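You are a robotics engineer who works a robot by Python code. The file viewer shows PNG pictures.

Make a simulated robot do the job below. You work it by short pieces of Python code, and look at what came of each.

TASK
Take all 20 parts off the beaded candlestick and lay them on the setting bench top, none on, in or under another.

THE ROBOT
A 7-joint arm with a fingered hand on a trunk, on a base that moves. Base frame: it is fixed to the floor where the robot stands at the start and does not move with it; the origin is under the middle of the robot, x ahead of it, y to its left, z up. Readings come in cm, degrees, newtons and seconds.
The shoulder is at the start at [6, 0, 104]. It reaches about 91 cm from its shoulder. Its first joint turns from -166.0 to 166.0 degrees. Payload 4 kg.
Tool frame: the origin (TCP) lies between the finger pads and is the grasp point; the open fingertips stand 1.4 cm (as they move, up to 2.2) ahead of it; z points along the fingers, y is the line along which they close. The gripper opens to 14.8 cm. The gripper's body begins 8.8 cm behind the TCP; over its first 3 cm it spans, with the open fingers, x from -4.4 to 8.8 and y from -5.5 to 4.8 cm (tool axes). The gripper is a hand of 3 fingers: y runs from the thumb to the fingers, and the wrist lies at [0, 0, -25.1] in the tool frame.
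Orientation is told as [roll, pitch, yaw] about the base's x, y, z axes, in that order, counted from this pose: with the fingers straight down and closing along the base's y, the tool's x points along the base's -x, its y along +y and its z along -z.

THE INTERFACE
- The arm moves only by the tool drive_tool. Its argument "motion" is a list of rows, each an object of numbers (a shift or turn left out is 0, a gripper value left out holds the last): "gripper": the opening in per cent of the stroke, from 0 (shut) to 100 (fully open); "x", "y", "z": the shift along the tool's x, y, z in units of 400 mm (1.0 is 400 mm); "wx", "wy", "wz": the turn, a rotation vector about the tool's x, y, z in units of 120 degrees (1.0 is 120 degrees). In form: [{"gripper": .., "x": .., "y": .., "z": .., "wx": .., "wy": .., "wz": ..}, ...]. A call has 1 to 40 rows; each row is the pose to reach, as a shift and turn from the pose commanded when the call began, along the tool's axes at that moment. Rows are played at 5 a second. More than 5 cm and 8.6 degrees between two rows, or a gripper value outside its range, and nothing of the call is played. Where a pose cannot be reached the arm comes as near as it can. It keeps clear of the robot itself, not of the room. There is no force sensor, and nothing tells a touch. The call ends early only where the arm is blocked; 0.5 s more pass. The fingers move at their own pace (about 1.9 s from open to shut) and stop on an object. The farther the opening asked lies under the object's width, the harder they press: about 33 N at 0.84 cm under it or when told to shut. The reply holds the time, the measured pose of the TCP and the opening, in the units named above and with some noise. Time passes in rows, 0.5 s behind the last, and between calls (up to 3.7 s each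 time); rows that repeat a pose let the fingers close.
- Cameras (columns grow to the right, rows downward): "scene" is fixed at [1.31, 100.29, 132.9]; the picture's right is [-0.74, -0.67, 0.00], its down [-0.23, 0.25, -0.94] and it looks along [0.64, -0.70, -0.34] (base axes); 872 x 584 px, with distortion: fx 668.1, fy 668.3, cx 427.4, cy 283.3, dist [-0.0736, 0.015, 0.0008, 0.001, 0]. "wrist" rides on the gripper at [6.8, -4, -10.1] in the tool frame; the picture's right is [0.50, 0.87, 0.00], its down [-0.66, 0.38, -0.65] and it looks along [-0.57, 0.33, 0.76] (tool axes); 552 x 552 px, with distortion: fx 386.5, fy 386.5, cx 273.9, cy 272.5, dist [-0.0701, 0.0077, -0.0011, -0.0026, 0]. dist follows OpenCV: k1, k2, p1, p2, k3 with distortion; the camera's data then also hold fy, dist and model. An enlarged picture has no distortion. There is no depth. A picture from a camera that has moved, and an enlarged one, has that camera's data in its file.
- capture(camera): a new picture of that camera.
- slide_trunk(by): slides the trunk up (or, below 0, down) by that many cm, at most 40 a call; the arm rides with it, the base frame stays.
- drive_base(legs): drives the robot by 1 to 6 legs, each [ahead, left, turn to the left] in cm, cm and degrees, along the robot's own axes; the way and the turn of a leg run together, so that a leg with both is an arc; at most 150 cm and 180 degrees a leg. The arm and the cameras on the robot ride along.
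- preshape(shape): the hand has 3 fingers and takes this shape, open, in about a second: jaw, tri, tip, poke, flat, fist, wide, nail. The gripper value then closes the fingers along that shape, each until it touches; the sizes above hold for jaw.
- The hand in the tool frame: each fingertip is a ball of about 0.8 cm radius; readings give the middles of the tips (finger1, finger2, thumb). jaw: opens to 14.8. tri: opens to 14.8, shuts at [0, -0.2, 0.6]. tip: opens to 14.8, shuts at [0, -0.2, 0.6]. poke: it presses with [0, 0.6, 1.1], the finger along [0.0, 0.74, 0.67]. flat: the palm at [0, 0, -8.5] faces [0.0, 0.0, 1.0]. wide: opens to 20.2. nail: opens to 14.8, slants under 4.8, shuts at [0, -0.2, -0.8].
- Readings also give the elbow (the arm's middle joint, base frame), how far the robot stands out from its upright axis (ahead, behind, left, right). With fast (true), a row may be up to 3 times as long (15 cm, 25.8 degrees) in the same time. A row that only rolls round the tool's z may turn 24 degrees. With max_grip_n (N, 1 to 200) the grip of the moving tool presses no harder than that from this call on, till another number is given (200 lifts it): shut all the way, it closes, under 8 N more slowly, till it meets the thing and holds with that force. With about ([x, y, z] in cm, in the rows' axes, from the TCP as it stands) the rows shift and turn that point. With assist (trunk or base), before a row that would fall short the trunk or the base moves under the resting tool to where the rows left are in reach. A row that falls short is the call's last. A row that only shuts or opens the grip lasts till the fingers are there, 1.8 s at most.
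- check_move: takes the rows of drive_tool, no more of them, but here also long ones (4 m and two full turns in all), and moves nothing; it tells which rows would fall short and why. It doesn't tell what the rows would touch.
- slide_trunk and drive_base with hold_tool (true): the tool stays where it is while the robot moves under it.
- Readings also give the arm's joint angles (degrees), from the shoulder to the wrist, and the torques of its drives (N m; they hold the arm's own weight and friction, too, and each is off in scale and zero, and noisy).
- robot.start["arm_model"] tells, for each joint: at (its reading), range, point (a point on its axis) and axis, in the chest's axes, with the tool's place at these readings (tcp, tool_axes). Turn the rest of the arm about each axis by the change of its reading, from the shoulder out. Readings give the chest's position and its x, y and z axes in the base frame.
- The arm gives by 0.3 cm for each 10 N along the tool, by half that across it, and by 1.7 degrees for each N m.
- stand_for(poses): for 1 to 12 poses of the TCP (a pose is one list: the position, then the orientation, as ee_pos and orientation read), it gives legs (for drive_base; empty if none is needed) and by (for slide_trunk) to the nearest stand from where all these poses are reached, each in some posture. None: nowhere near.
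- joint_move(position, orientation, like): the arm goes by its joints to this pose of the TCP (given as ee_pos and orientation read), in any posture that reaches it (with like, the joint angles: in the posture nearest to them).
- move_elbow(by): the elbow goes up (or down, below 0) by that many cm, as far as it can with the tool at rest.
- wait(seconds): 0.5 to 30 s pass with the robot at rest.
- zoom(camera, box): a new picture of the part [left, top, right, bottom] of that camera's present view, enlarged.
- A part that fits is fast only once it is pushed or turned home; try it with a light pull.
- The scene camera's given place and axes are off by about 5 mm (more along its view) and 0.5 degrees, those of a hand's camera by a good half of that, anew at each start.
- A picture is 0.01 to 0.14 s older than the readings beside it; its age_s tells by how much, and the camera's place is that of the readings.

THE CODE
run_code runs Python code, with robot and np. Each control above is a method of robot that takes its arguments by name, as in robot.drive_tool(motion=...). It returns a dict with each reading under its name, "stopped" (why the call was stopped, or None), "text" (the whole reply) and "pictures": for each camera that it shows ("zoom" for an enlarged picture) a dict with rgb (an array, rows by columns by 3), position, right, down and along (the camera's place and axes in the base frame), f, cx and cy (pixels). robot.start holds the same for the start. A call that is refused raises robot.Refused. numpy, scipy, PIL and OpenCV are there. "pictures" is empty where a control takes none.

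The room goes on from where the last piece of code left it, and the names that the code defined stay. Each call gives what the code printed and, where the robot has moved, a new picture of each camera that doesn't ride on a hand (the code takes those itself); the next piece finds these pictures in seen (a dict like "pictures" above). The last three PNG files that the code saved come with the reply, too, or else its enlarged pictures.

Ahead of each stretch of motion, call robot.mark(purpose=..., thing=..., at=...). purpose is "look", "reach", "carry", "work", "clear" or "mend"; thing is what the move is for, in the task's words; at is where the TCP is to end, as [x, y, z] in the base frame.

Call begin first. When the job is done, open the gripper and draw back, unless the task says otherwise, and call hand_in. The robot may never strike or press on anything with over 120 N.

Request:
begin()

```text
The code runs in /workdir/runs/start0.
time_s: 0.0
ee_pos: [39.55, 2.33, 110.09]
orientation: [0.0, 0.1, 0.0]
gripper_width: 14.79
shape: jaw
fingertips: [[7.1, 4.1, 0.61], [-7.12, 4.11, 0.57], [-0.06, -8.22, 0.69]]
joint angles: [-0.5, -4.2, 3.3, 105.3, 0.2, 78.9, -86.3]
joint torques: [0.16, -5.98, -0.11, -6.46, 0.02, -0.1, -0.07]
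elbow: [7.15, -0.1, 137.75]
trunk travel left (down, up): [-47.5, 11.5]
robot x, y, heading: [-0.08, 0.25, 0.1]
stands out: [47.8, 28.5, 33.4, 26.1]
chest position: [0.12, -0.01, 103.96]
chest axes: [[1.0, 0.0, 0.0], [0.0, 1.0, -0.0001], [0.0, 0.0001, 1.0]]
at 0 s; pictures: scene
```

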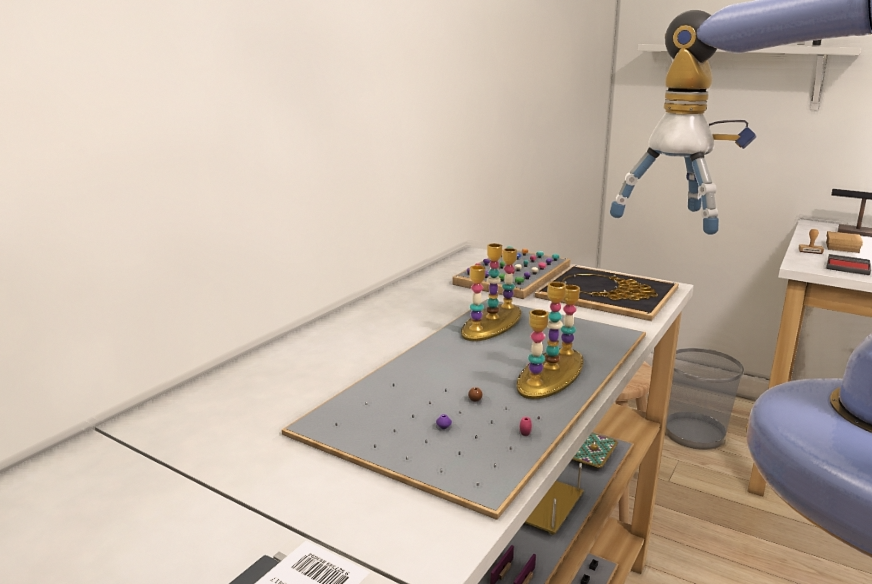

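```python
print(robot.start.keys())
print(robot.start['text'])
print(robot.start['arm_model'])
from PIL import Image
import cv2
def save(p,name): Image.fromarray(p['rgb']).save(name)
r=robot.zoom(camera='scene',box=[440,225,660,405]); save(r['pictures']['zoom'],'z1.png'); print(r['text'])
r=robot.zoom(camera='scene',box=[500,270,610,405]); save(r['pictures']['zoom'],'z2.png')
r=robot.zoom(camera='scene',box=[270,330,600,530]); save(r['pictures']['zoom'],'z3.png')
print({k:v for k,v in r['pictures']['zoom'].items() if k!='rgb'})
```

```text
dict_keys(['stopped', 'text', 'time_s', 'ee_pos', 'orientation', 'gripper_width', 'shape', 'fingertips', 'joint angles', 'joint torques', 'elbow', 'trunk travel left (down, up)', 'robot x, y, heading', 'stands out', 'chest position', 'chest axes', 'pictures', 'arm_model'])
time_s: 0.0
ee_pos: [39.55, 2.33, 110.09]
orientation: [0.0, 0.1, 0.0]
gripper_width: 14.79
shape: jaw
fingertips: [[7.1, 4.1, 0.61], [-7.12, 4.11, 0.57], [-0.06, -8.22, 0.69]]
joint angles: [-0.5, -4.2, 3.3, 105.3, 0.2, 78.9, -86.3]
joint torques: [0.16, -5.98, -0.11, -6.46, 0.02, -0.1, -0.07]
elbow: [7.15, -0.1, 137.75]
trunk travel left (down, up): [-47.5, 11.5]
robot x, y, heading: [-0.08, 0.25, 0.1]
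stands out: [47.8, 28.5, 33.4, 26.1]
chest position: [0.12, -0.01, 103.96]
chest axes: [[1.0, 0.0, 0.0], [0.0, 1.0, -0.0001], [0.0, 0.0001, 1.0]]
{'at': [-0.48, -4.23, 3.29, 105.29, 0.24, 78.93, -86.29], 'range': [[-164.0, 164.0], [-84.0, 118.0], [-147.0, 147.0], [2.0, 147.0], [-164.0, 164.0], [-115.0, 115.0], [-172.0, 172.0]], 'point': [[6.0, -0.01, -16.17], [6.0, -0.01, 0.02], [5.25, -0.01, 10.09], [7.15, 0.21, 33.86], [17.98, 0.93, 35.45], [39.52, 2.32, 31.23], [39.52, 2.32, 24.23]], 'axis': [[0.0, 0.0001, -1.0], [-0.0083, 1.0, 0.0001], [-0.0738, -0.0007, 0.9973], [-0.0655, 0.9978, -0.0042], [0.9793, 0.0635, -0.192], [-0.0647, 0.9979, 0.0], [0.0001, 0.0, -1.0]], 'slides': [False, False, False, False, False, False, False], 'tcp': [39.52, 2.32, 6.16], 'tool_axes': [[-1.0, 0.0001, -0.0001], [0.0001, 1.0, 0.0], [0.0001, 0.0, -1.0]]}
3.21 times; it has an f, cx and cy of its own
{'position': array([  1.31, 100.29, 132.9 ]), 'right': array([-0.7388, -0.6739,  0.    ]), 'down': array([-0.2258,  0.2475, -0.9422]), 'along': array([ 0.635 , -0.6961, -0.335 ]), 'f': 1741.3, 'cx': 416.3, 'cy': -95.0, 'age_s': 0.081}
at 0 s; pictures: z1.png, z2.png, z3.png
```

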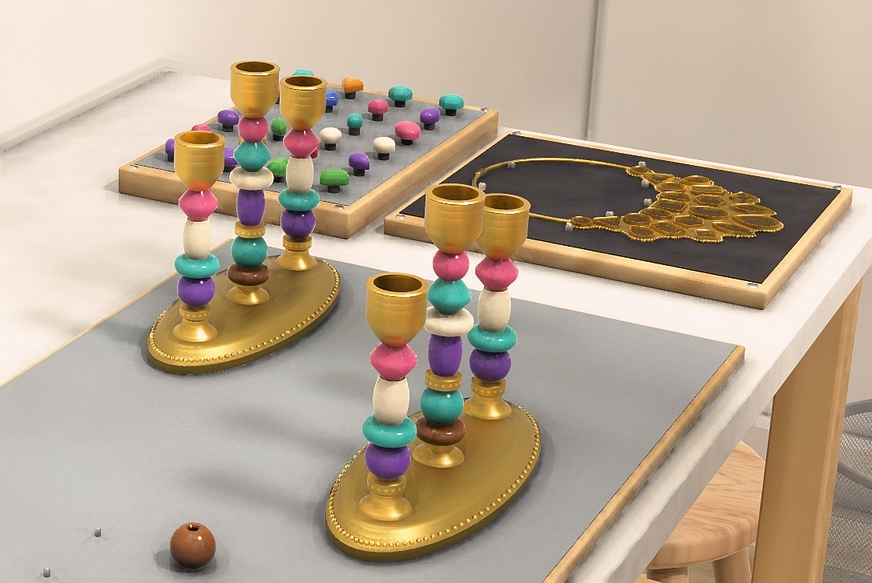

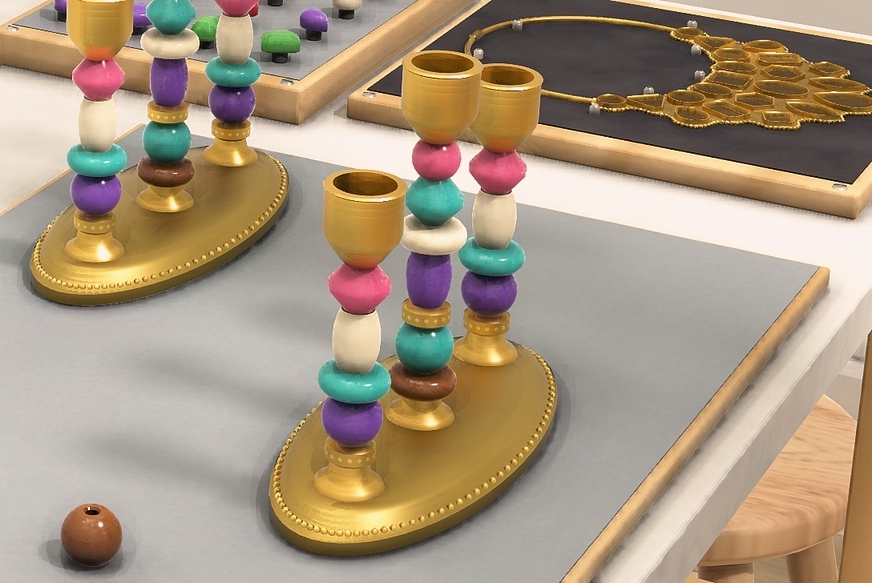

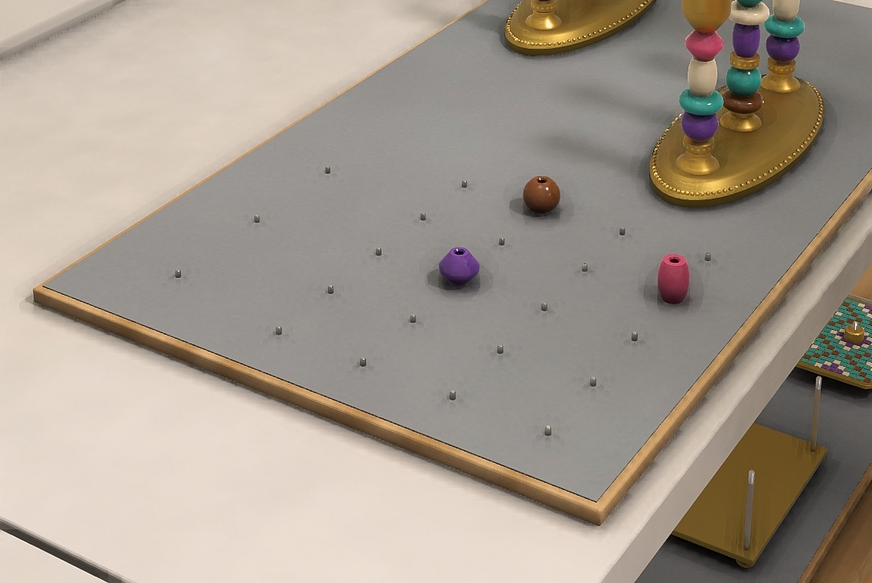

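```python
r=robot.capture(camera='wrist'); w0=r['pictures']['wrist']; save(w0,'w0.png'); print(r['text']); print({k:v for k,v in w0.items() if k!='rgb'})
s0=robot.start['pictures']['scene']; print({k:v for k,v in s0.items() if k!='rgb'})
r=robot.zoom(camera='scene',box=[0,300,440,584]); save(r['pictures']['zoom'],'z1.png')
r=robot.zoom(camera='scene',box=[440,230,550,350]); save(r['pictures']['zoom'],'z2.png')
```

```text
taken
{'position': array([ 32.65,  -1.59, 120.3 ]), 'right': array([-0.5   ,  0.8661, -0.0013]), 'down': array([0.6547, 0.379 , 0.6541]), 'along': array([ 0.5669,  0.3261, -0.7565]), 'f': 386.5, 'cx': 273.9, 'cy': 272.5, 'fy': 386.5, 'dist': array([-0.0701,  0.0077, -0.0011, -0.0026,  0.    ]), 'model': 'radial', 'age_s': 0.078}
{'position': array([  1.31, 100.29, 132.9 ]), 'right': array([-0.7388, -0.6739,  0.    ]), 'down': array([-0.2258,  0.2475, -0.9422]), 'along': array([ 0.635 , -0.6961, -0.335 ]), 'f': 668.1, 'cx': 427.4, 'cy': 283.3, 'fy': 668.3, 'dist': array([-0.0736,  0.015 ,  0.0008,  0.001 ,  0.    ]), 'model': 'radial', 'age_s': 0.081}
at 0 s; pictures: w0.png, z1.png, z2.png
```

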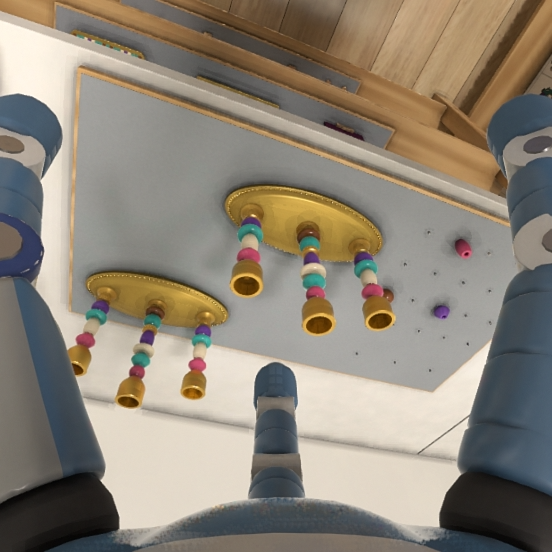

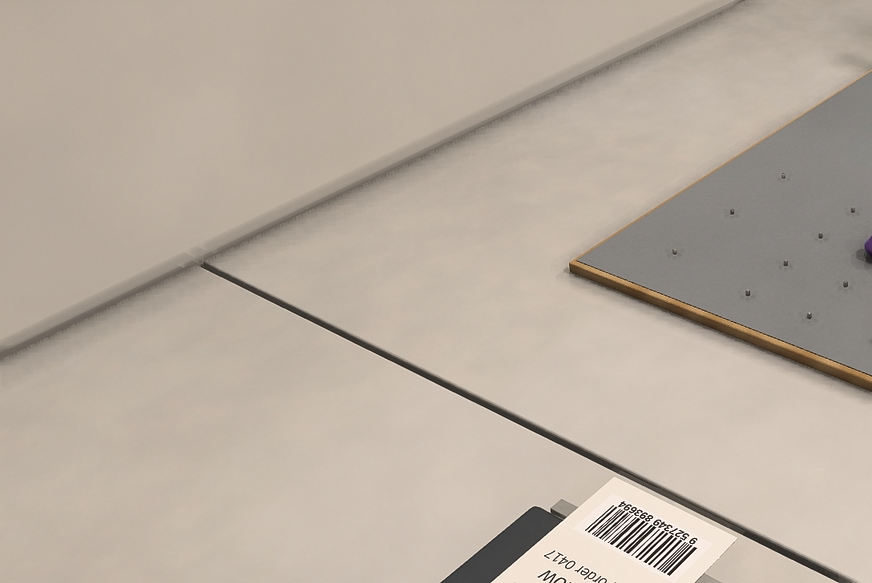

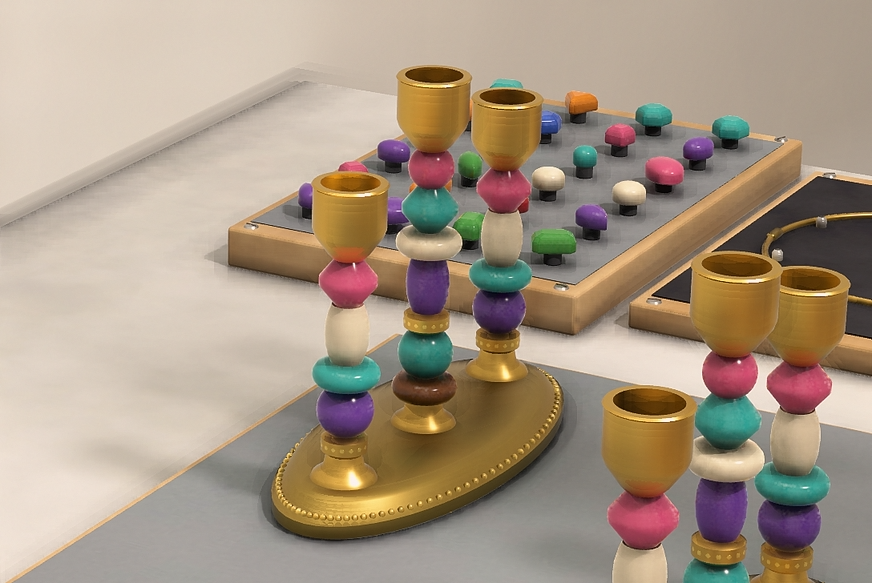

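```python
Z={}
def zoom(cam,box,name):
    r=robot.zoom(camera=cam,box=box); p=r['pictures']['zoom']; save(p,name+'.png'); Z[name]=p; return p
p=zoom('wrist',[210,170,410,370],'wa'); print({k:v for k,v in p.items() if k!='rgb'}, p['rgb'].shape)
p=zoom('wrist',[340,190,540,410],'wb')
p=zoom('wrist',[50,240,250,440],'wc')
```

```text
{'position': array([ 32.65,  -1.59, 120.3 ]), 'right': array([-0.5   ,  0.8661, -0.0013]), 'down': array([0.6547, 0.379 , 0.6541]), 'along': array([ 0.5669,  0.3261, -0.7565]), 'f': 1050.2, 'cx': 175.0, 'cy': 282.5, 'age_s': 0.078} (552, 552, 3)
at 0 s; pictures: wa.png, wb.png, wc.png
```

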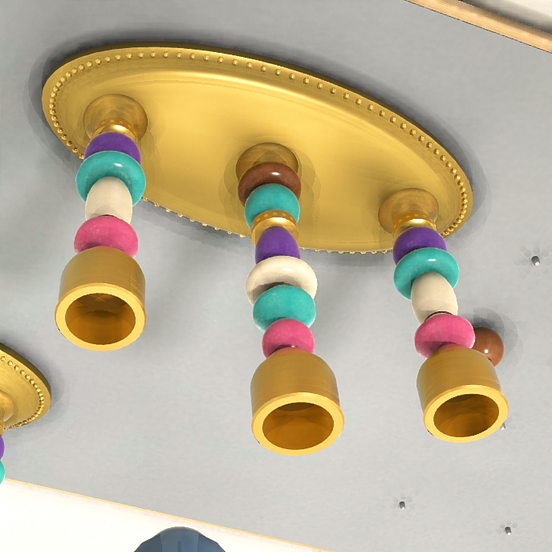

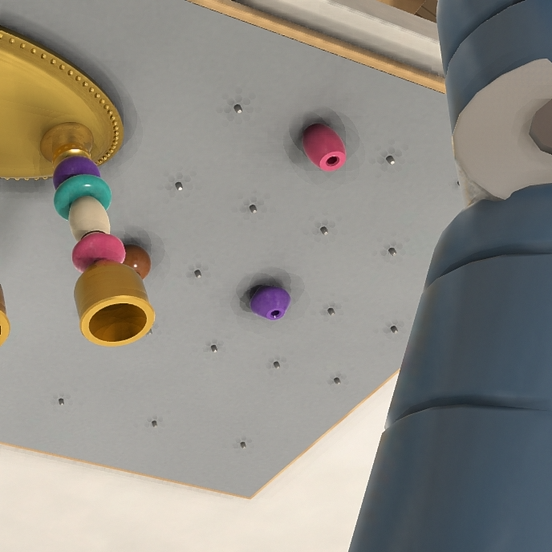

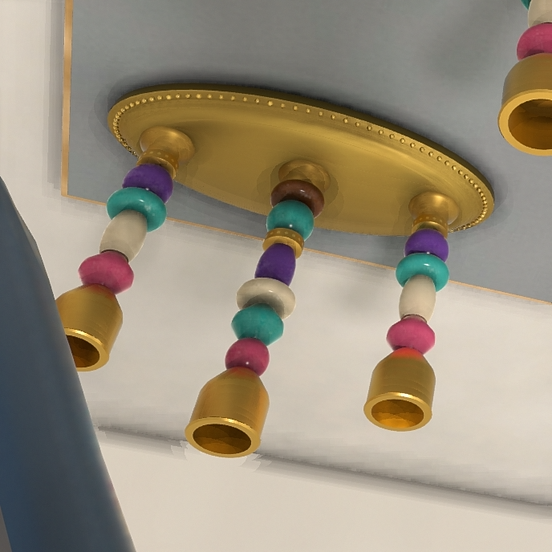

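```python
def ray(p,u,v):
    if 'dist' in p and p['dist'] is not None:
        K=np.array([[p['f'],0,p['cx']],[0,p.get('fy',p['f']),p['cy']],[0,0,1]])
        x,y=cv2.undistortPoints(np.array([[[u,v]]],float),K,np.array(p['dist']))[0,0]
    else:
        x,y=(u-p['cx'])/p['f'],(v-p['cy'])/p['f']
    d=x*np.array(p['right'])+y*np.array(p['down'])+np.array(p['along'])
    return np.array(p['position'],float),d/np.linalg.norm(d)
def proj(p,P):
    P=np.atleast_2d(P)-p['position']
    c=np.stack([P@p['right'],P@p['down'],P@p['along']],1)
    if 'dist' in p and p['dist'] is not None:
        K=np.array([[p['f'],0,p['cx']],[0,p.get('fy',p['f']),p['cy']],[0,0,1]])
        return cv2.projectPoints(c,np.zeros(3),np.zeros(3),K,np.array(p['dist']))[0][:,0]
    return np.stack([p['f']*c[:,0]/c[:,2]+p['cx'],p['f']*c[:,1]/c[:,2]+p['cy']],1)
def tri(*rays):
    A=np.zeros((3,3));b=np.zeros(3)
    for o,d in rays:
        M=np.eye(3)-np.outer(d,d);A+=M;b+=M@o
    P=np.linalg.solve(A,b)
    return P,[float(np.linalg.norm(np.cross(P-o,d))) for o,d in rays]
def onz(p,u,v,z):
    o,d=ray(p,u,v); return o+d*(z-o[2])/d[2]
np.set_printoptions(precision=2,suppress=True,linewidth=160)
sa=zoom('scene',[500,270,610,405],'sa'); sb=zoom('scene',[270,330,600,530],'sb'); sc=zoom('scene',[440,230,550,350],'sc')
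for n,a,b in [('cupL',(sa,364,185),(Z['wa'],466,412)),('cupM',(sa,441,63),(Z['wa'],298,423)),('cupR',(sa,505,76),(Z['wa'],100,316)),
  ('farL',(sc,350,183),(Z['wc'],398,411)),('farM',(sc,433,76),(Z['wc'],222,437)),
  ('pinkhole',(sb,675,260),(Z['wb'],333,160)),('purplehole',(sb,460,251),(Z['wb'],275,314)),
  ('matcorner FL',(sb,34,290),(Z['wb'],251,498)),('pin',(sb,178,271),(Z['wb'],243,445)),('pin',(sb,708,255),(Z['wb'],238,109)),('pin',(sb,327,168),(Z['wb'],61,402)),
  ('matcorner NR',(s0,645,333),(w0,79,67)),('table back joint',(s0,96,429),(w0,417,454))]:
    P,e=tri(ray(*a),ray(*b)); print(n,P,np.round(e,2))
```

```text
cupL [51.3  20.9  95.43] [0.07 0.07]
cupM [52.48 14.36 97.92] [0.08 0.08]
cupR [53.62  7.73 95.39] [0.11 0.11]
farL [71.6  10.04 95.57] [0.23 0.23]
farM [72.84  3.46 98.07] [0.28 0.28]
pinkhole [45.19 32.12 84.74] [0.08 0.08]
purplehole [54.73 38.41 84.29] [0.15 0.15]
matcorner FL [71.29 54.19 82.28] [0.21 0.21]
pin [66.37 48.24 82.72] [0.14 0.14]
pin [46.03 27.53 82.67] [0.08 0.08]
pin [68.84 34.44 82.66] [0.18 0.18]
matcorner NR [ 48.77 -13.1   81.74] [0.04 0.04]
table back joint [92.93 71.83 81.41] [0.46 0.46]
at 0 s; pictures: sa.png, sb.png, sc.png
```

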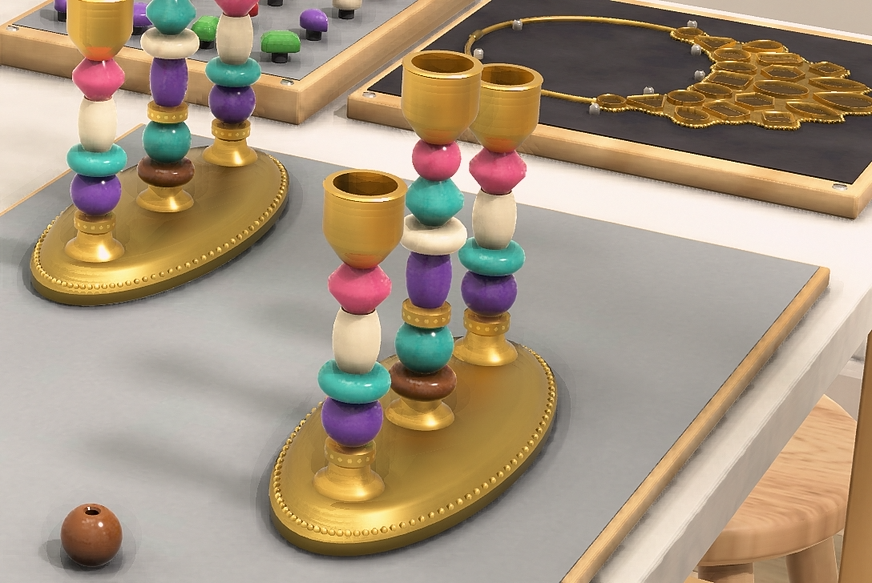

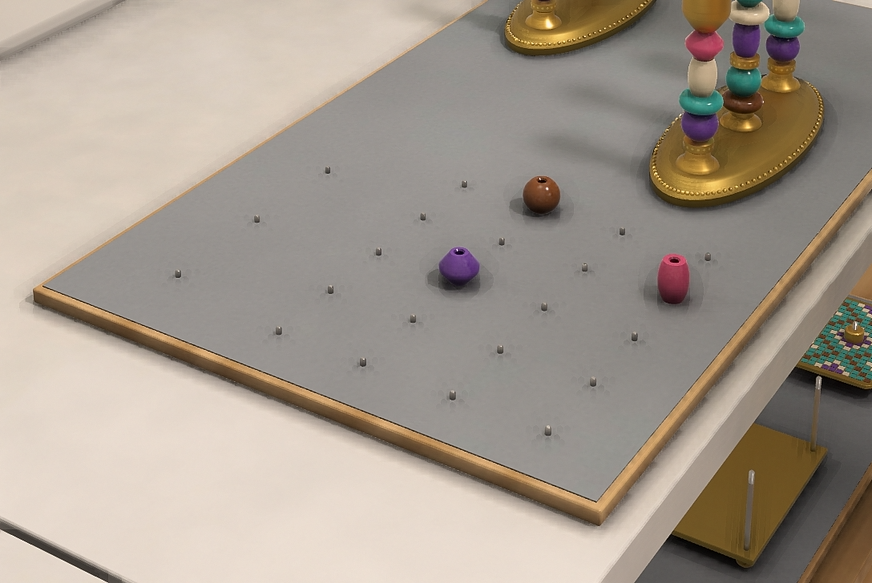

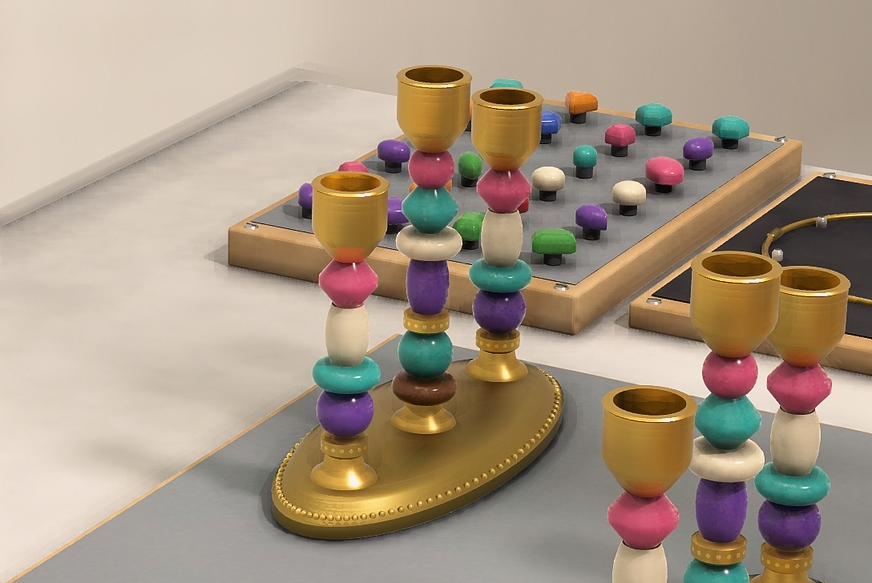

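```python
def ortho(p,z,x0=25,x1=115,y0=-55,y1=85,s=7):
    xs=np.arange(x1,x0,-1/s); ys=np.arange(y1,y0,-1/s)
    X,Y=np.meshgrid(xs,ys,indexing='ij')
    P=np.stack([X.ravel(),Y.ravel(),np.full(X.size,z)],1)
    uv=proj(p,P).reshape(X.shape+(2,)).astype(np.float32)
    im=cv2.remap(p['rgb'],uv[...,0],uv[...,1],cv2.INTER_CUBIC)
    im=np.ascontiguousarray(im)
    for x in range(int(np.ceil(x0/10))*10,x1,10):
        cv2.line(im,(0,int((x1-x)*s)),(im.shape[1],int((x1-x)*s)),(0,160,255),1); cv2.putText(im,str(x),(2,int((x1-x)*s)-2),0,0.45,(255,0,0),1)
    for y in range(int(np.ceil(y0/10))*10,y1,10):
        cv2.line(im,(int((y1-y)*s),0),(int((y1-y)*s),im.shape[0]),(0,160,255),1); cv2.putText(im,str(y),(int((y1-y)*s)+2,12),0,0.45,(255,0,0),1)
    return im
Image.fromarray(ortho(s0,81.3)).save('o1.png'); Image.fromarray(ortho(w0,81.3)).save('o2.png')
```

```text
at 0 s; pictures: o1.png, o2.png
```

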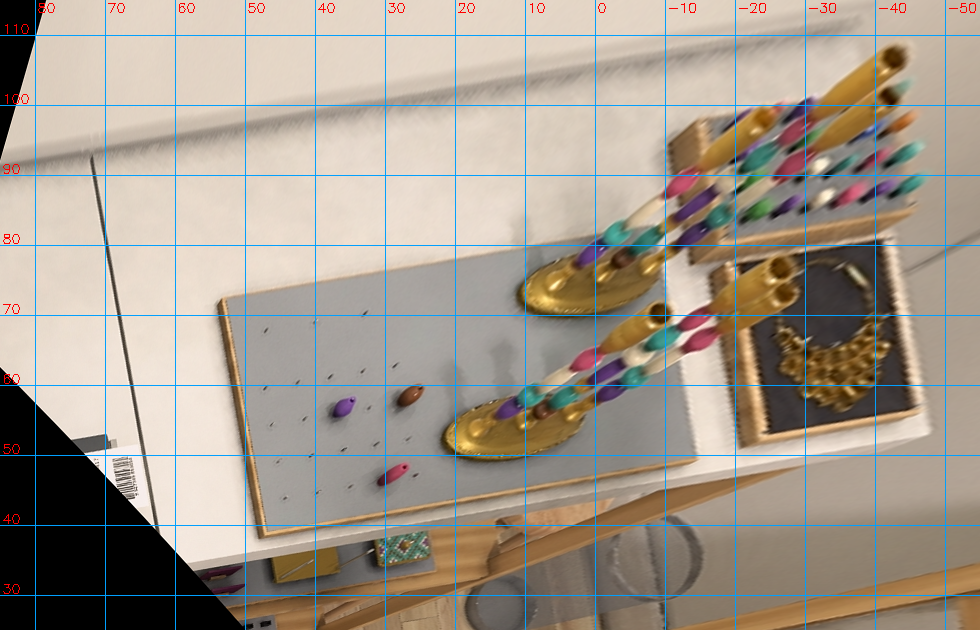

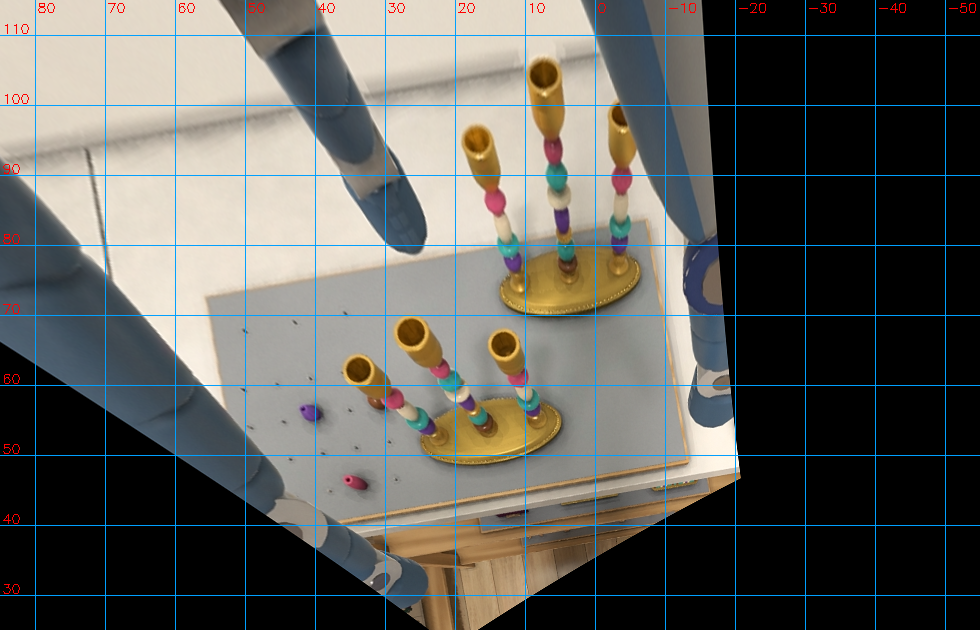

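```python
zoom('scene',[590,80,780,245],'hand')
zoom('scene',[495,278,615,345],'st'); zoom('scene',[495,330,615,400],'sl')
print(Z['st']['f'],Z['sl']['f'])
```

```text
4814.8 4804.5
at 0 s; pictures: hand.png, st.png, sl.png
```

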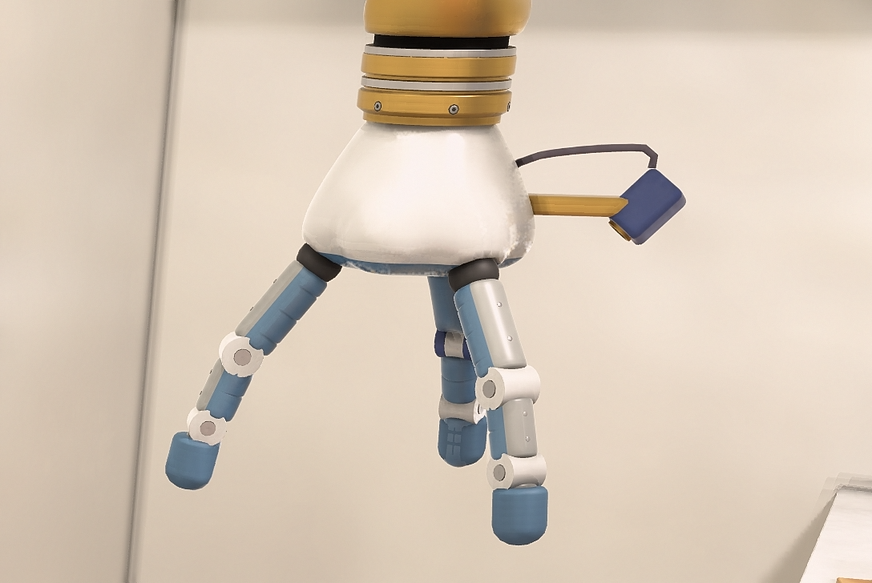

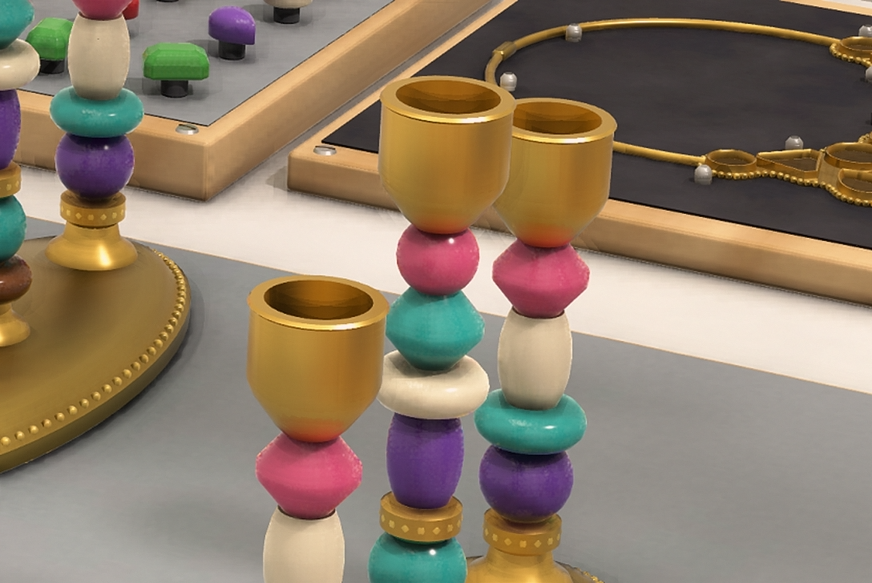

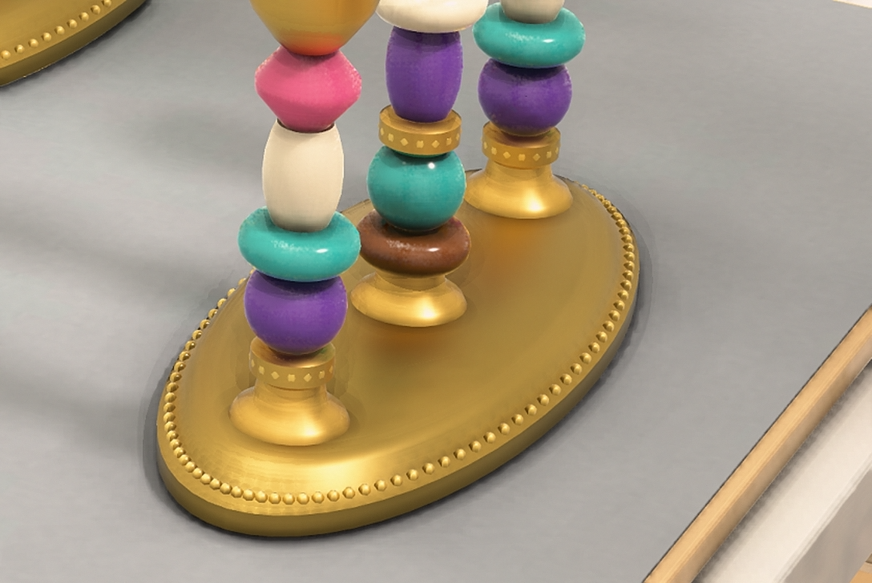

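```python
rods={'L':np.array([51.3,20.9]),'M':np.array([52.48,14.36]),'R':np.array([53.62,7.73])}
def onrod(p,u,v,xy):
    o,d=ray(p,u,v); t=((xy-o[:2])@d[:2])/(d[:2]@d[:2]); P=o+t*d
    return P,(P-o)@p['along']
def meas(p,rod,name,ul,ur,v):
    P,dep=onrod(p,(ul+ur)/2,v,rods[rod]); 
    a=ray(p,ul,v)[1]; b=ray(p,ur,v)[1]; w=np.linalg.norm(a-b)*np.linalg.norm(P-p['position'])
    print(rod,name,'z %.2f w %.2f'%(P[2],w),P[:2]-rods[rod])
st,sl=Z['st'],Z['sl']
meas(st,'L','cuptop',248,389,302); meas(st,'L','cup cyl end',250,382,375); meas(st,'L','cup bottom',285,340,433); meas(st,'L','pink',256,363,470)
meas(sl,'L','pink',255,362,84); meas(sl,'L','cream',263,345,177); meas(sl,'L','teal',238,361,243); meas(sl,'L','purple',244,348,304); meas(sl,'L','spacer',249,336,361); meas(sl,'L','foot',229,350,415)
meas(st,'M','cuptop',380,516,99); meas(st,'M','cup cyl end',380,510,170);meas(st,'M','cup bottom',415,465,225); meas(st,'M','pink',396,480,257); meas(st,'M','teal',385,485,325); meas(st,'M','cream',377,490,384); meas(st,'M','purple',387,465,455); meas(st,'M','spacer',380,463,517)
meas(sl,'M','spacer',378,462,130); meas(sl,'M','teal',367,466,184); meas(sl,'M','brown',358,471,242); meas(sl,'M','foot',350,467,299)
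meas(st,'R','cuptop',490,617,119); meas(st,'R','pink',492,590,274); meas(st,'R','cream',498,572,357); meas(st,'R','teal',474,587,422); meas(st,'R','purple',479,573,479); meas(st,'R','spacer',483,563,532)
# mat and bench edge
for n,(u,v) in {'mat corner top':(599,503),'mat corner bottom':(601,525)}.items():
    print(n,onz(sb,u,v,82.2),onz(sb,u,v,81.3))
P=onz(sb,599,508,82.2); print(onrod(sb,601,525,P[:2])[0])
```

```text
L cuptop z 95.37 w 2.88 [-0.08 -0.05]
L cup cyl end z 93.74 w 2.71 [-0.11 -0.07]
L cup bottom z 92.42 w 1.13 [-0.11 -0.07]
L pink z 91.58 w 2.21 [-0.1  -0.06]
L pink z 91.55 w 2.22 [-0.1  -0.06]
L cream z 89.41 w 1.71 [-0.12 -0.07]
L teal z 87.87 w 2.58 [-0.11 -0.07]
L purple z 86.43 w 2.19 [-0.11 -0.07]
L spacer z 85.07 w 1.84 [-0.11 -0.07]
L foot z 83.77 w 2.57 [-0.11 -0.07]
M cuptop z 97.82 w 2.88 [-0.09 -0.06]
M cup cyl end z 96.18 w 2.77 [-0.13 -0.08]
M cup bottom z 94.90 w 1.07 [-0.11 -0.06]
M pink z 94.15 w 1.80 [-0.11 -0.07]
M teal z 92.55 w 2.16 [-0.14 -0.08]
M cream z 91.14 w 2.45 [-0.19 -0.11]
M purple z 89.43 w 1.70 [-0.14 -0.08]
M spacer z 87.92 w 1.82 [-0.14 -0.08]
M spacer z 87.92 w 1.84 [-0.13 -0.08]
M teal z 86.59 w 2.18 [-0.13 -0.08]
M brown z 85.16 w 2.50 [-0.17 -0.1 ]
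M foot z 83.72 w 2.60 [-0.13 -0.08]
R cuptop z 95.30 w 2.84 [-0.09 -0.05]
R pink z 91.48 w 2.22 [-0.08 -0.04]
R cream z 89.40 w 1.69 [-0.08 -0.05]
R teal z 87.75 w 2.59 [-0.09 -0.05]
R purple z 86.29 w 2.16 [-0.09 -0.05]
R spacer z 84.93 w 1.85 [-0.11 -0.06]
mat corner top [38.26 47.8  82.2 ] [38.91 46.87 81.3 ]
mat corner bottom [37.32 48.91 82.2 ] [37.96 48.   81.3 ]
[37.96 48.   81.3 ]
at 0 s; pictures: none, as the robot has not moved
```

```python
zoom('scene',[450,480,560,560],'mc'); zoom('scene',[250,400,360,480],'mc2'); zoom('scene',[400,370,560,450],'spare')
```

```text
at 0 s; pictures: mc.png, mc2.png, spare.png
```

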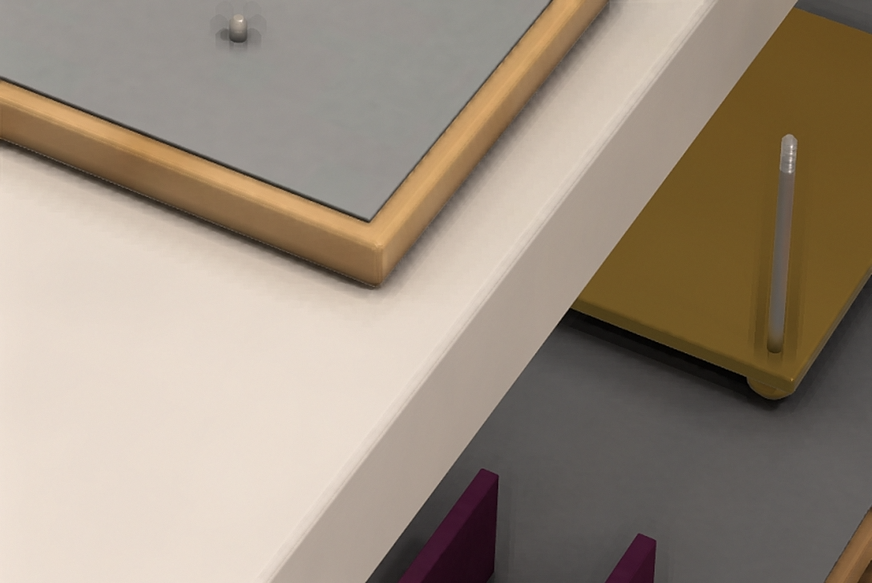

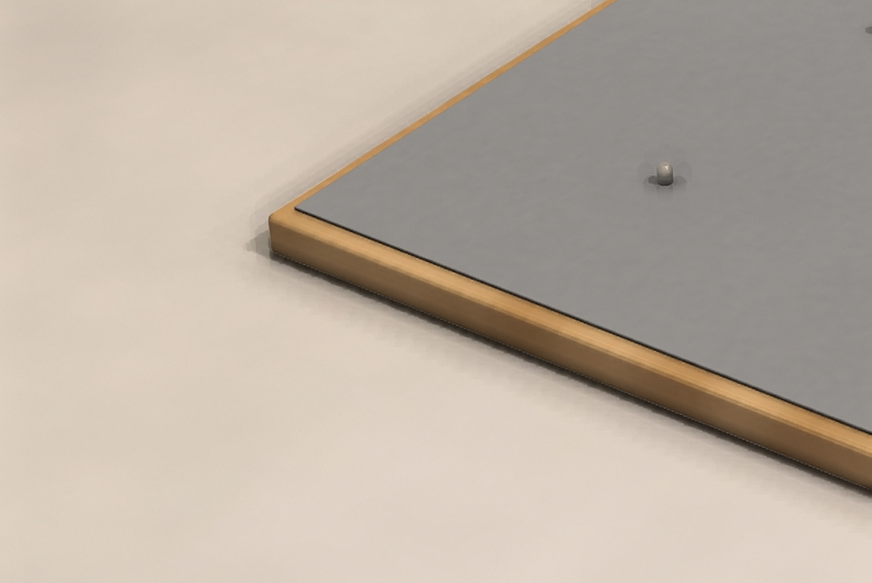

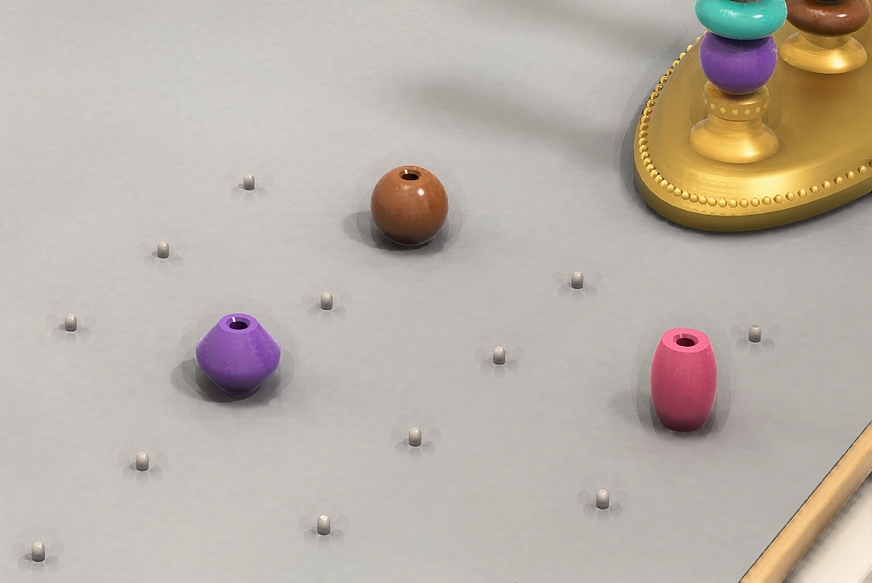

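```python
mc=Z['mc']
P=onz(mc,382,250,82.15); print('corner',P,onrod(mc,380,287,P[:2])[0], 'felt',onrod(mc,370,220,P[:2]+[0.45,-0.3])[0])
a=np.radians(10.1); U=np.array([np.cos(a),np.sin(a),0]); V=np.array([-np.sin(a),np.cos(a),0])
def uv(P): return np.array([P[0]*U[0]+P[1]*U[1],P[0]*V[0]+P[1]*V[1]])
def xy(u,v,z=0): return u*U+v*V+np.array([0,0,z])
for n,P in [('mat near left',P),('mat far left',onz(Z['mc2'],270,218,82.15)),('edge',onz(mc,270,575,81.3)),('edge',onz(mc,708,0,81.3)),('joint',onz(s0,96,429,81.3)),('joint',onz(s0,365,567,81.3)),('L',rods['L']),('M',rods['M']),('R',rods['R'])]:
    print(n,P,uv(P))
for u,v in [(750,430),(790,382),(800,515),(850,345)]:
    o,d=ray(s0,u,v); print([ (o+d*(y-o[1])/d[1]) for y in (33,25,15)])
poses=[list(xy(u,v,z))+[0,0,-20] for u,v,z in [(54.2,-1.7,86),(54.2,-1.7,100),(54.2,5,102),(49,45,82.5),(49,52,82.5),(74,45,82.5),(74,52,82.5),(74,52,92)]]
print(robot.stand_for(poses=[[float(x) for x in p] for p in poses])['text'])
```

```text
corner [37.83 48.22 82.15] [37.84 48.22 81.42] felt [38.3  47.93 82.32]
mat near left [37.83 48.22 82.15] [45.7  40.84]
mat far left [71.16 54.2  82.15] [79.56 40.88]
edge [35.27 54.41 81.3 ] [44.27 47.38]
edge [38.18 38.01 81.3 ] [44.25 30.72]
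joint [92.2  71.96 81.3 ] [103.4   54.68]
joint [43.69 63.64 81.3 ] [54.18 54.99]
L [51.3 20.9] [54.17 11.58]
M [52.48 14.36] [54.18  4.93]
R [53.62  7.73] [54.14 -1.79]
[array([16.62, 33.  , 95.14]), array([18.44, 25.  , 90.65]), array([20.71, 15.  , 85.04])]
[array([ 13.8 ,  33.  , 101.81]), array([15.28, 25.  , 98.12]), array([17.14, 15.  , 93.5 ])]
[array([10.15, 33.  , 87.5 ]), array([11.2, 25. , 82.1]), array([12.51, 15.  , 75.36])]
[array([  9.39,  33.  , 107.21]), array([ 10.35,  25.  , 104.15]), array([ 11.56,  15.  , 100.33])]
legs: [[7.5, 30.0, 0.0]]
by: 0.0
at 0 s; pictures: scene
```

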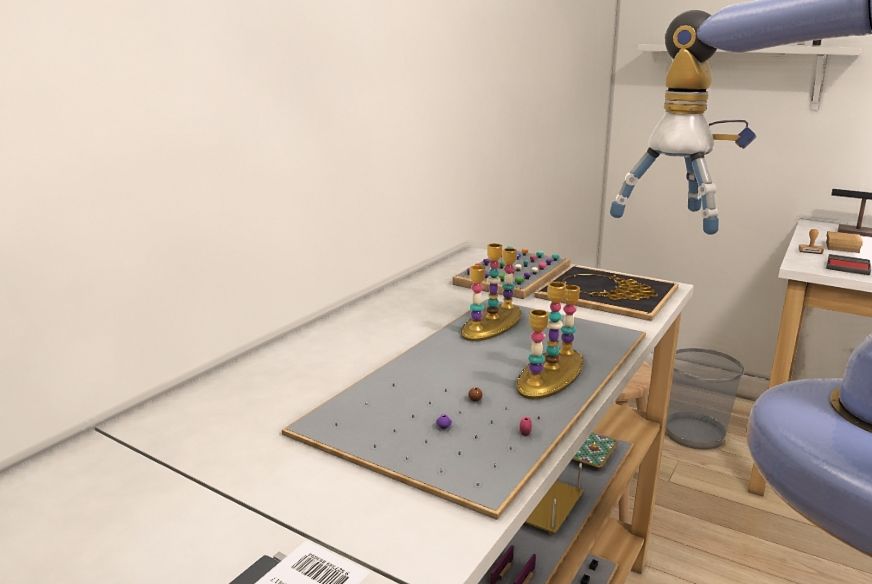

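```python
robot.mark(purpose='reach',thing='beaded candlestick',at=[43.2,37.3,110])
r=robot.drive_base(legs=[[7.1,27.5,10.0]]); print(r['text']); last=r
r=robot.capture(camera='wrist'); w1=r['pictures']['wrist']; save(w1,'w1.png'); print({k:v for k,v in w1.items() if k!='rgb'})
```

```text
time_s: 2.3
ee_pos: [43.29, 37.28, 110.09]
orientation: [0.1, 0.0, 10.1]
gripper_width: 14.79
shape: jaw
fingertips: [[7.1, 4.1, 0.61], [-7.12, 4.11, 0.57], [-0.06, -8.22, 0.69]]
joint angles: [-0.5, -4.2, 3.3, 105.3, 0.2, 78.9, -86.3]
joint torques: [0.13, -5.99, -0.19, -6.4, -0.02, -0.06, -0.02]
elbow: [11.75, 29.58, 137.91]
trunk travel left (down, up): [-47.5, 11.5]
robot x, y, heading: [4.64, 28.15, 10.0]
stands out: [47.8, 33.9, 33.5, 31.0]
chest position: [4.66, 28.16, 103.97]
chest axes: [[0.9844, 0.1759, -0.0001], [-0.1759, 0.9844, -0.0004], [0.0001, 0.0004, 1.0]]
{'position': array([ 37.11,  32.26, 120.31]), 'right': array([-0.64,  0.76,  0.  ]), 'down': array([0.58, 0.49, 0.65]), 'along': array([ 0.5 ,  0.42, -0.76]), 'f': 386.5, 'cx': 273.9, 'cy': 272.5, 'fy': 386.5, 'dist': array([-0.07,  0.01, -0.  , -0.  ,  0.  ]), 'model': 'radial', 'age_s': 0.087}
at 2 s; pictures: scene, w1.png
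```

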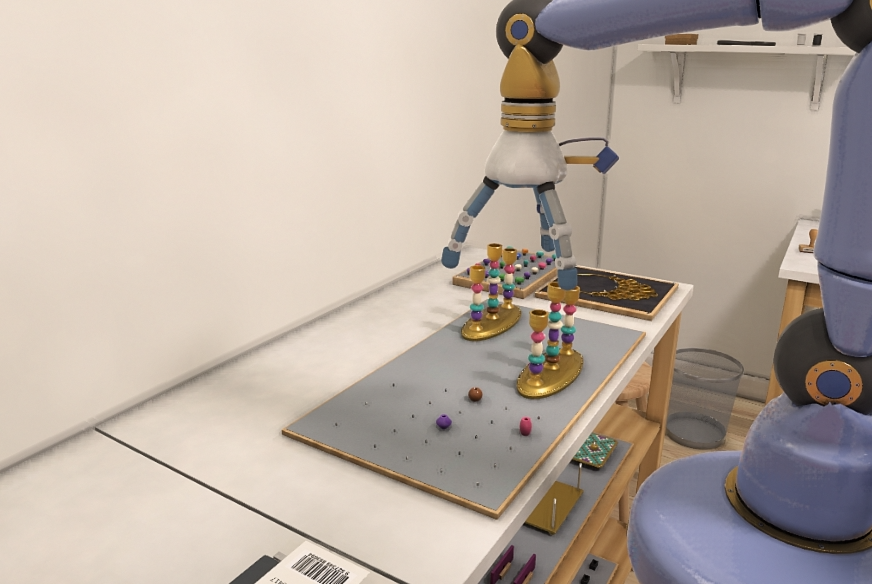

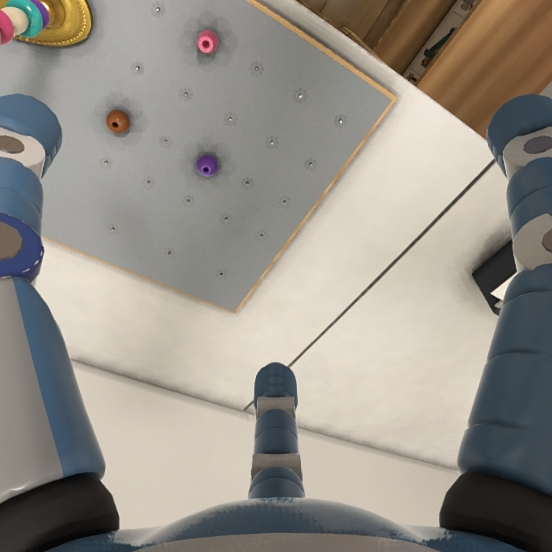

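```python
zoom('wrist',[90,0,410,320],'w1a'); zoom('wrist',[0,0,130,130],'w1b'); zoom('scene',[420,130,640,310],'hand1')
poses={'w0':(robot.start['ee_pos'],robot.start['orientation']),'w1':(last['ee_pos'],last['orientation'])}
print(r.keys(), last['ee_pos'], type(last['ee_pos']))
np.set_printoptions(precision=4); print(w1['right'],w1['down'],w1['along'],w1['position']); np.set_printoptions(precision=2)
```

```text
dict_keys(['stopped', 'text', 'taken', 'pictures']) [43.29, 37.28, 110.09] <class 'list'>
[-0.6448  0.7643  0.0004] [0.5786 0.4877 0.6538] [ 0.4995  0.4218 -0.7568] [ 37.11  32.26 120.31]
at 2 s; pictures: w1a.png, w1b.png, hand1.png
```

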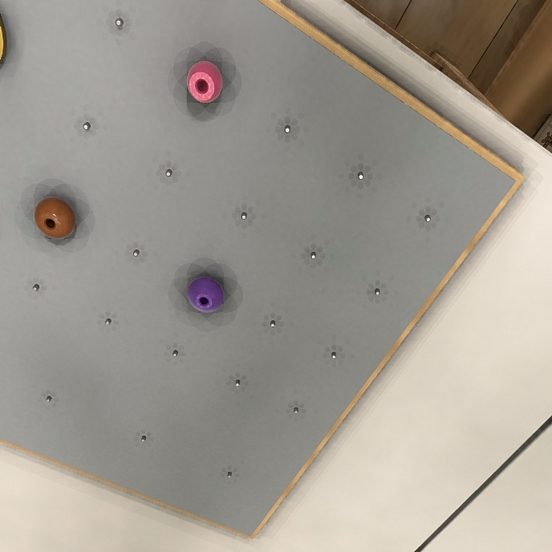

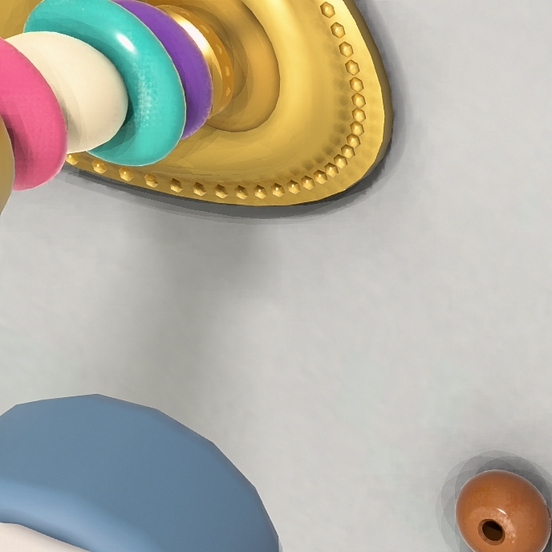

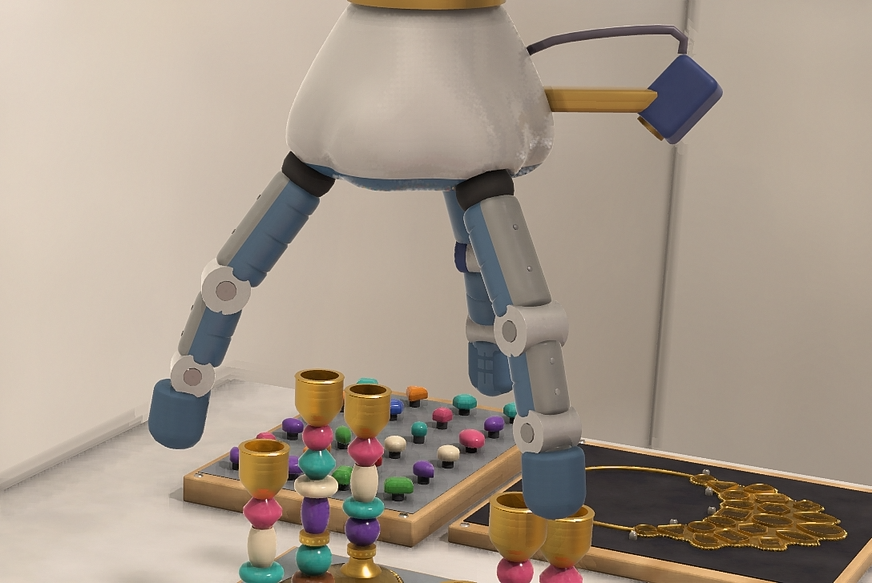

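```python
from scipy.spatial.transform import Rotation as Rot, Slerp
R0=np.diag([-1.,1,-1])
def Rof(rpy): return Rot.from_euler('xyz',rpy,degrees=True).as_matrix()@R0
def rpy_of(R): return Rot.from_matrix(R@R0).as_euler('xyz',degrees=True)
cmd={'p':np.array([43.29,37.28,110.09]),'R':Rof([0.05,0.03,10.1]),'g':100.}
LOG=[]
def torows(poses):
    rows=[]
    for p,R,g in poses:
        d=cmd['R'].T@(np.array(p)-cmd['p'])/40.; w=Rot.from_matrix(cmd['R'].T@R).as_rotvec(degrees=True)/120.
        rows.append({'gripper':float(np.clip(g,0,100)),'x':float(d[0]),'y':float(d[1]),'z':float(d[2]),'wx':float(w[0]),'wy':float(w[1]),'wz':float(w[2])})
    return rows
def play(poses,**kw):
    global last
    r=robot.drive_tool(motion=torows(poses),**kw); last=r
    cmd['p'],cmd['R'],cmd['g']=np.array(poses[-1][0],float),poses[-1][1],poses[-1][2]
    e=np.array(r['ee_pos'])-cmd['p']; eo=Rot.from_matrix(Rof(r['orientation'])@cmd['R'].T).as_rotvec(degrees=True)
    LOG.append((cmd['p'].copy(),cmd['R'].copy(),e,eo))
    print('t',r['time_s'],'rows',len(poses),'pos',r['ee_pos'],'err',e,eo,'w',r['gripper_width'],'stopped',r['stopped'])
    return r
def pct(w): return w/14.8*100
def line(p1,R1=None,g1=None,n=None,vmax=4.5,start=None):
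    p0,Ra,g0=start if start else (cmd['p'],cmd['R'],cmd['g'])
    p1=np.array(p1,float); R1=Ra if R1 is None else R1; g1=g0 if g1 is None else g1
    rv=Rot.from_matrix(Ra.T@R1).as_rotvec()
    if n is None: n=int(max(2,np.ceil(1.5*np.linalg.norm(p1-p0)/vmax),np.ceil(1.5*np.degrees(np.linalg.norm(rv))/8)))
    out=[]
    for i in range(1,n+1):
        t=i/n; s=t*t*(3-2*t)
        out.append((p0+(p1-p0)*s,Ra@Rot.from_rotvec(rv*s).as_matrix(),g0+(g1-g0)*min(1,t*1.3)))
    return out
RG=Rof([0,0,-20])
P=line([52.45,14.33,102.5],RG,pct(4.6),n=10)
print(robot.check_move(motion=torows(P))['text'])
robot.mark(purpose='reach',thing='middle candle cup',at=[52.45,14.33,97.6])
r=play(P,max_grip_n=6); print(r['text'])
r=robot.capture(camera='wrist'); w2=r['pictures']['wrist']; save(w2,'w2.png'); poses['w2']=(last['ee_pos'],last['orientation'])
zoom('scene',[490,170,650,350],'h2')
```

```text
every row is in reach
fingertips at the last pose, as now bent (base frame): [[47.1, 20.6, 102.0], [60.4, 15.8, 102.0], [49.5, 6.7, 102.0]]
t 5.3 rows 10 pos [52.39, 14.38, 102.56] err [-0.06  0.05  0.06] [-0.  -0.   0.3] w 4.54 stopped None
time_s: 5.3
ee_pos: [52.39, 14.38, 102.56]
orientation: [0.0, 0.0, -19.7]
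gripper_width: 4.54
shape: jaw
fingertips: [[2.63, 1.54, 0.59], [-2.65, 1.43, 0.59], [0.09, -3.1, 0.58]]
joint angles: [18.6, 16.2, -13.5, 94.4, 4.1, 69.9, -93.1]
joint torques: [0.11, -10.26, -0.39, -6.22, 0.0, -0.12, -0.05]
elbow: [23.03, 26.47, 135.1]
joints allow a turn about the tool's z of: [310.0, -80.0]
trunk travel left (down, up): [-47.5, 11.5]
robot x, y, heading: [4.64, 28.1, 10.0]
stands out: [51.4, 33.9, 33.4, 30.9]
chest position: [4.68, 28.08, 103.95]
chest axes: [[0.9844, 0.1757, -0.0001], [-0.1757, 0.9844, 0.0], [0.0, 0.0, 1.0]]
at 5 s; pictures: scene, w2.png, h2.png
```

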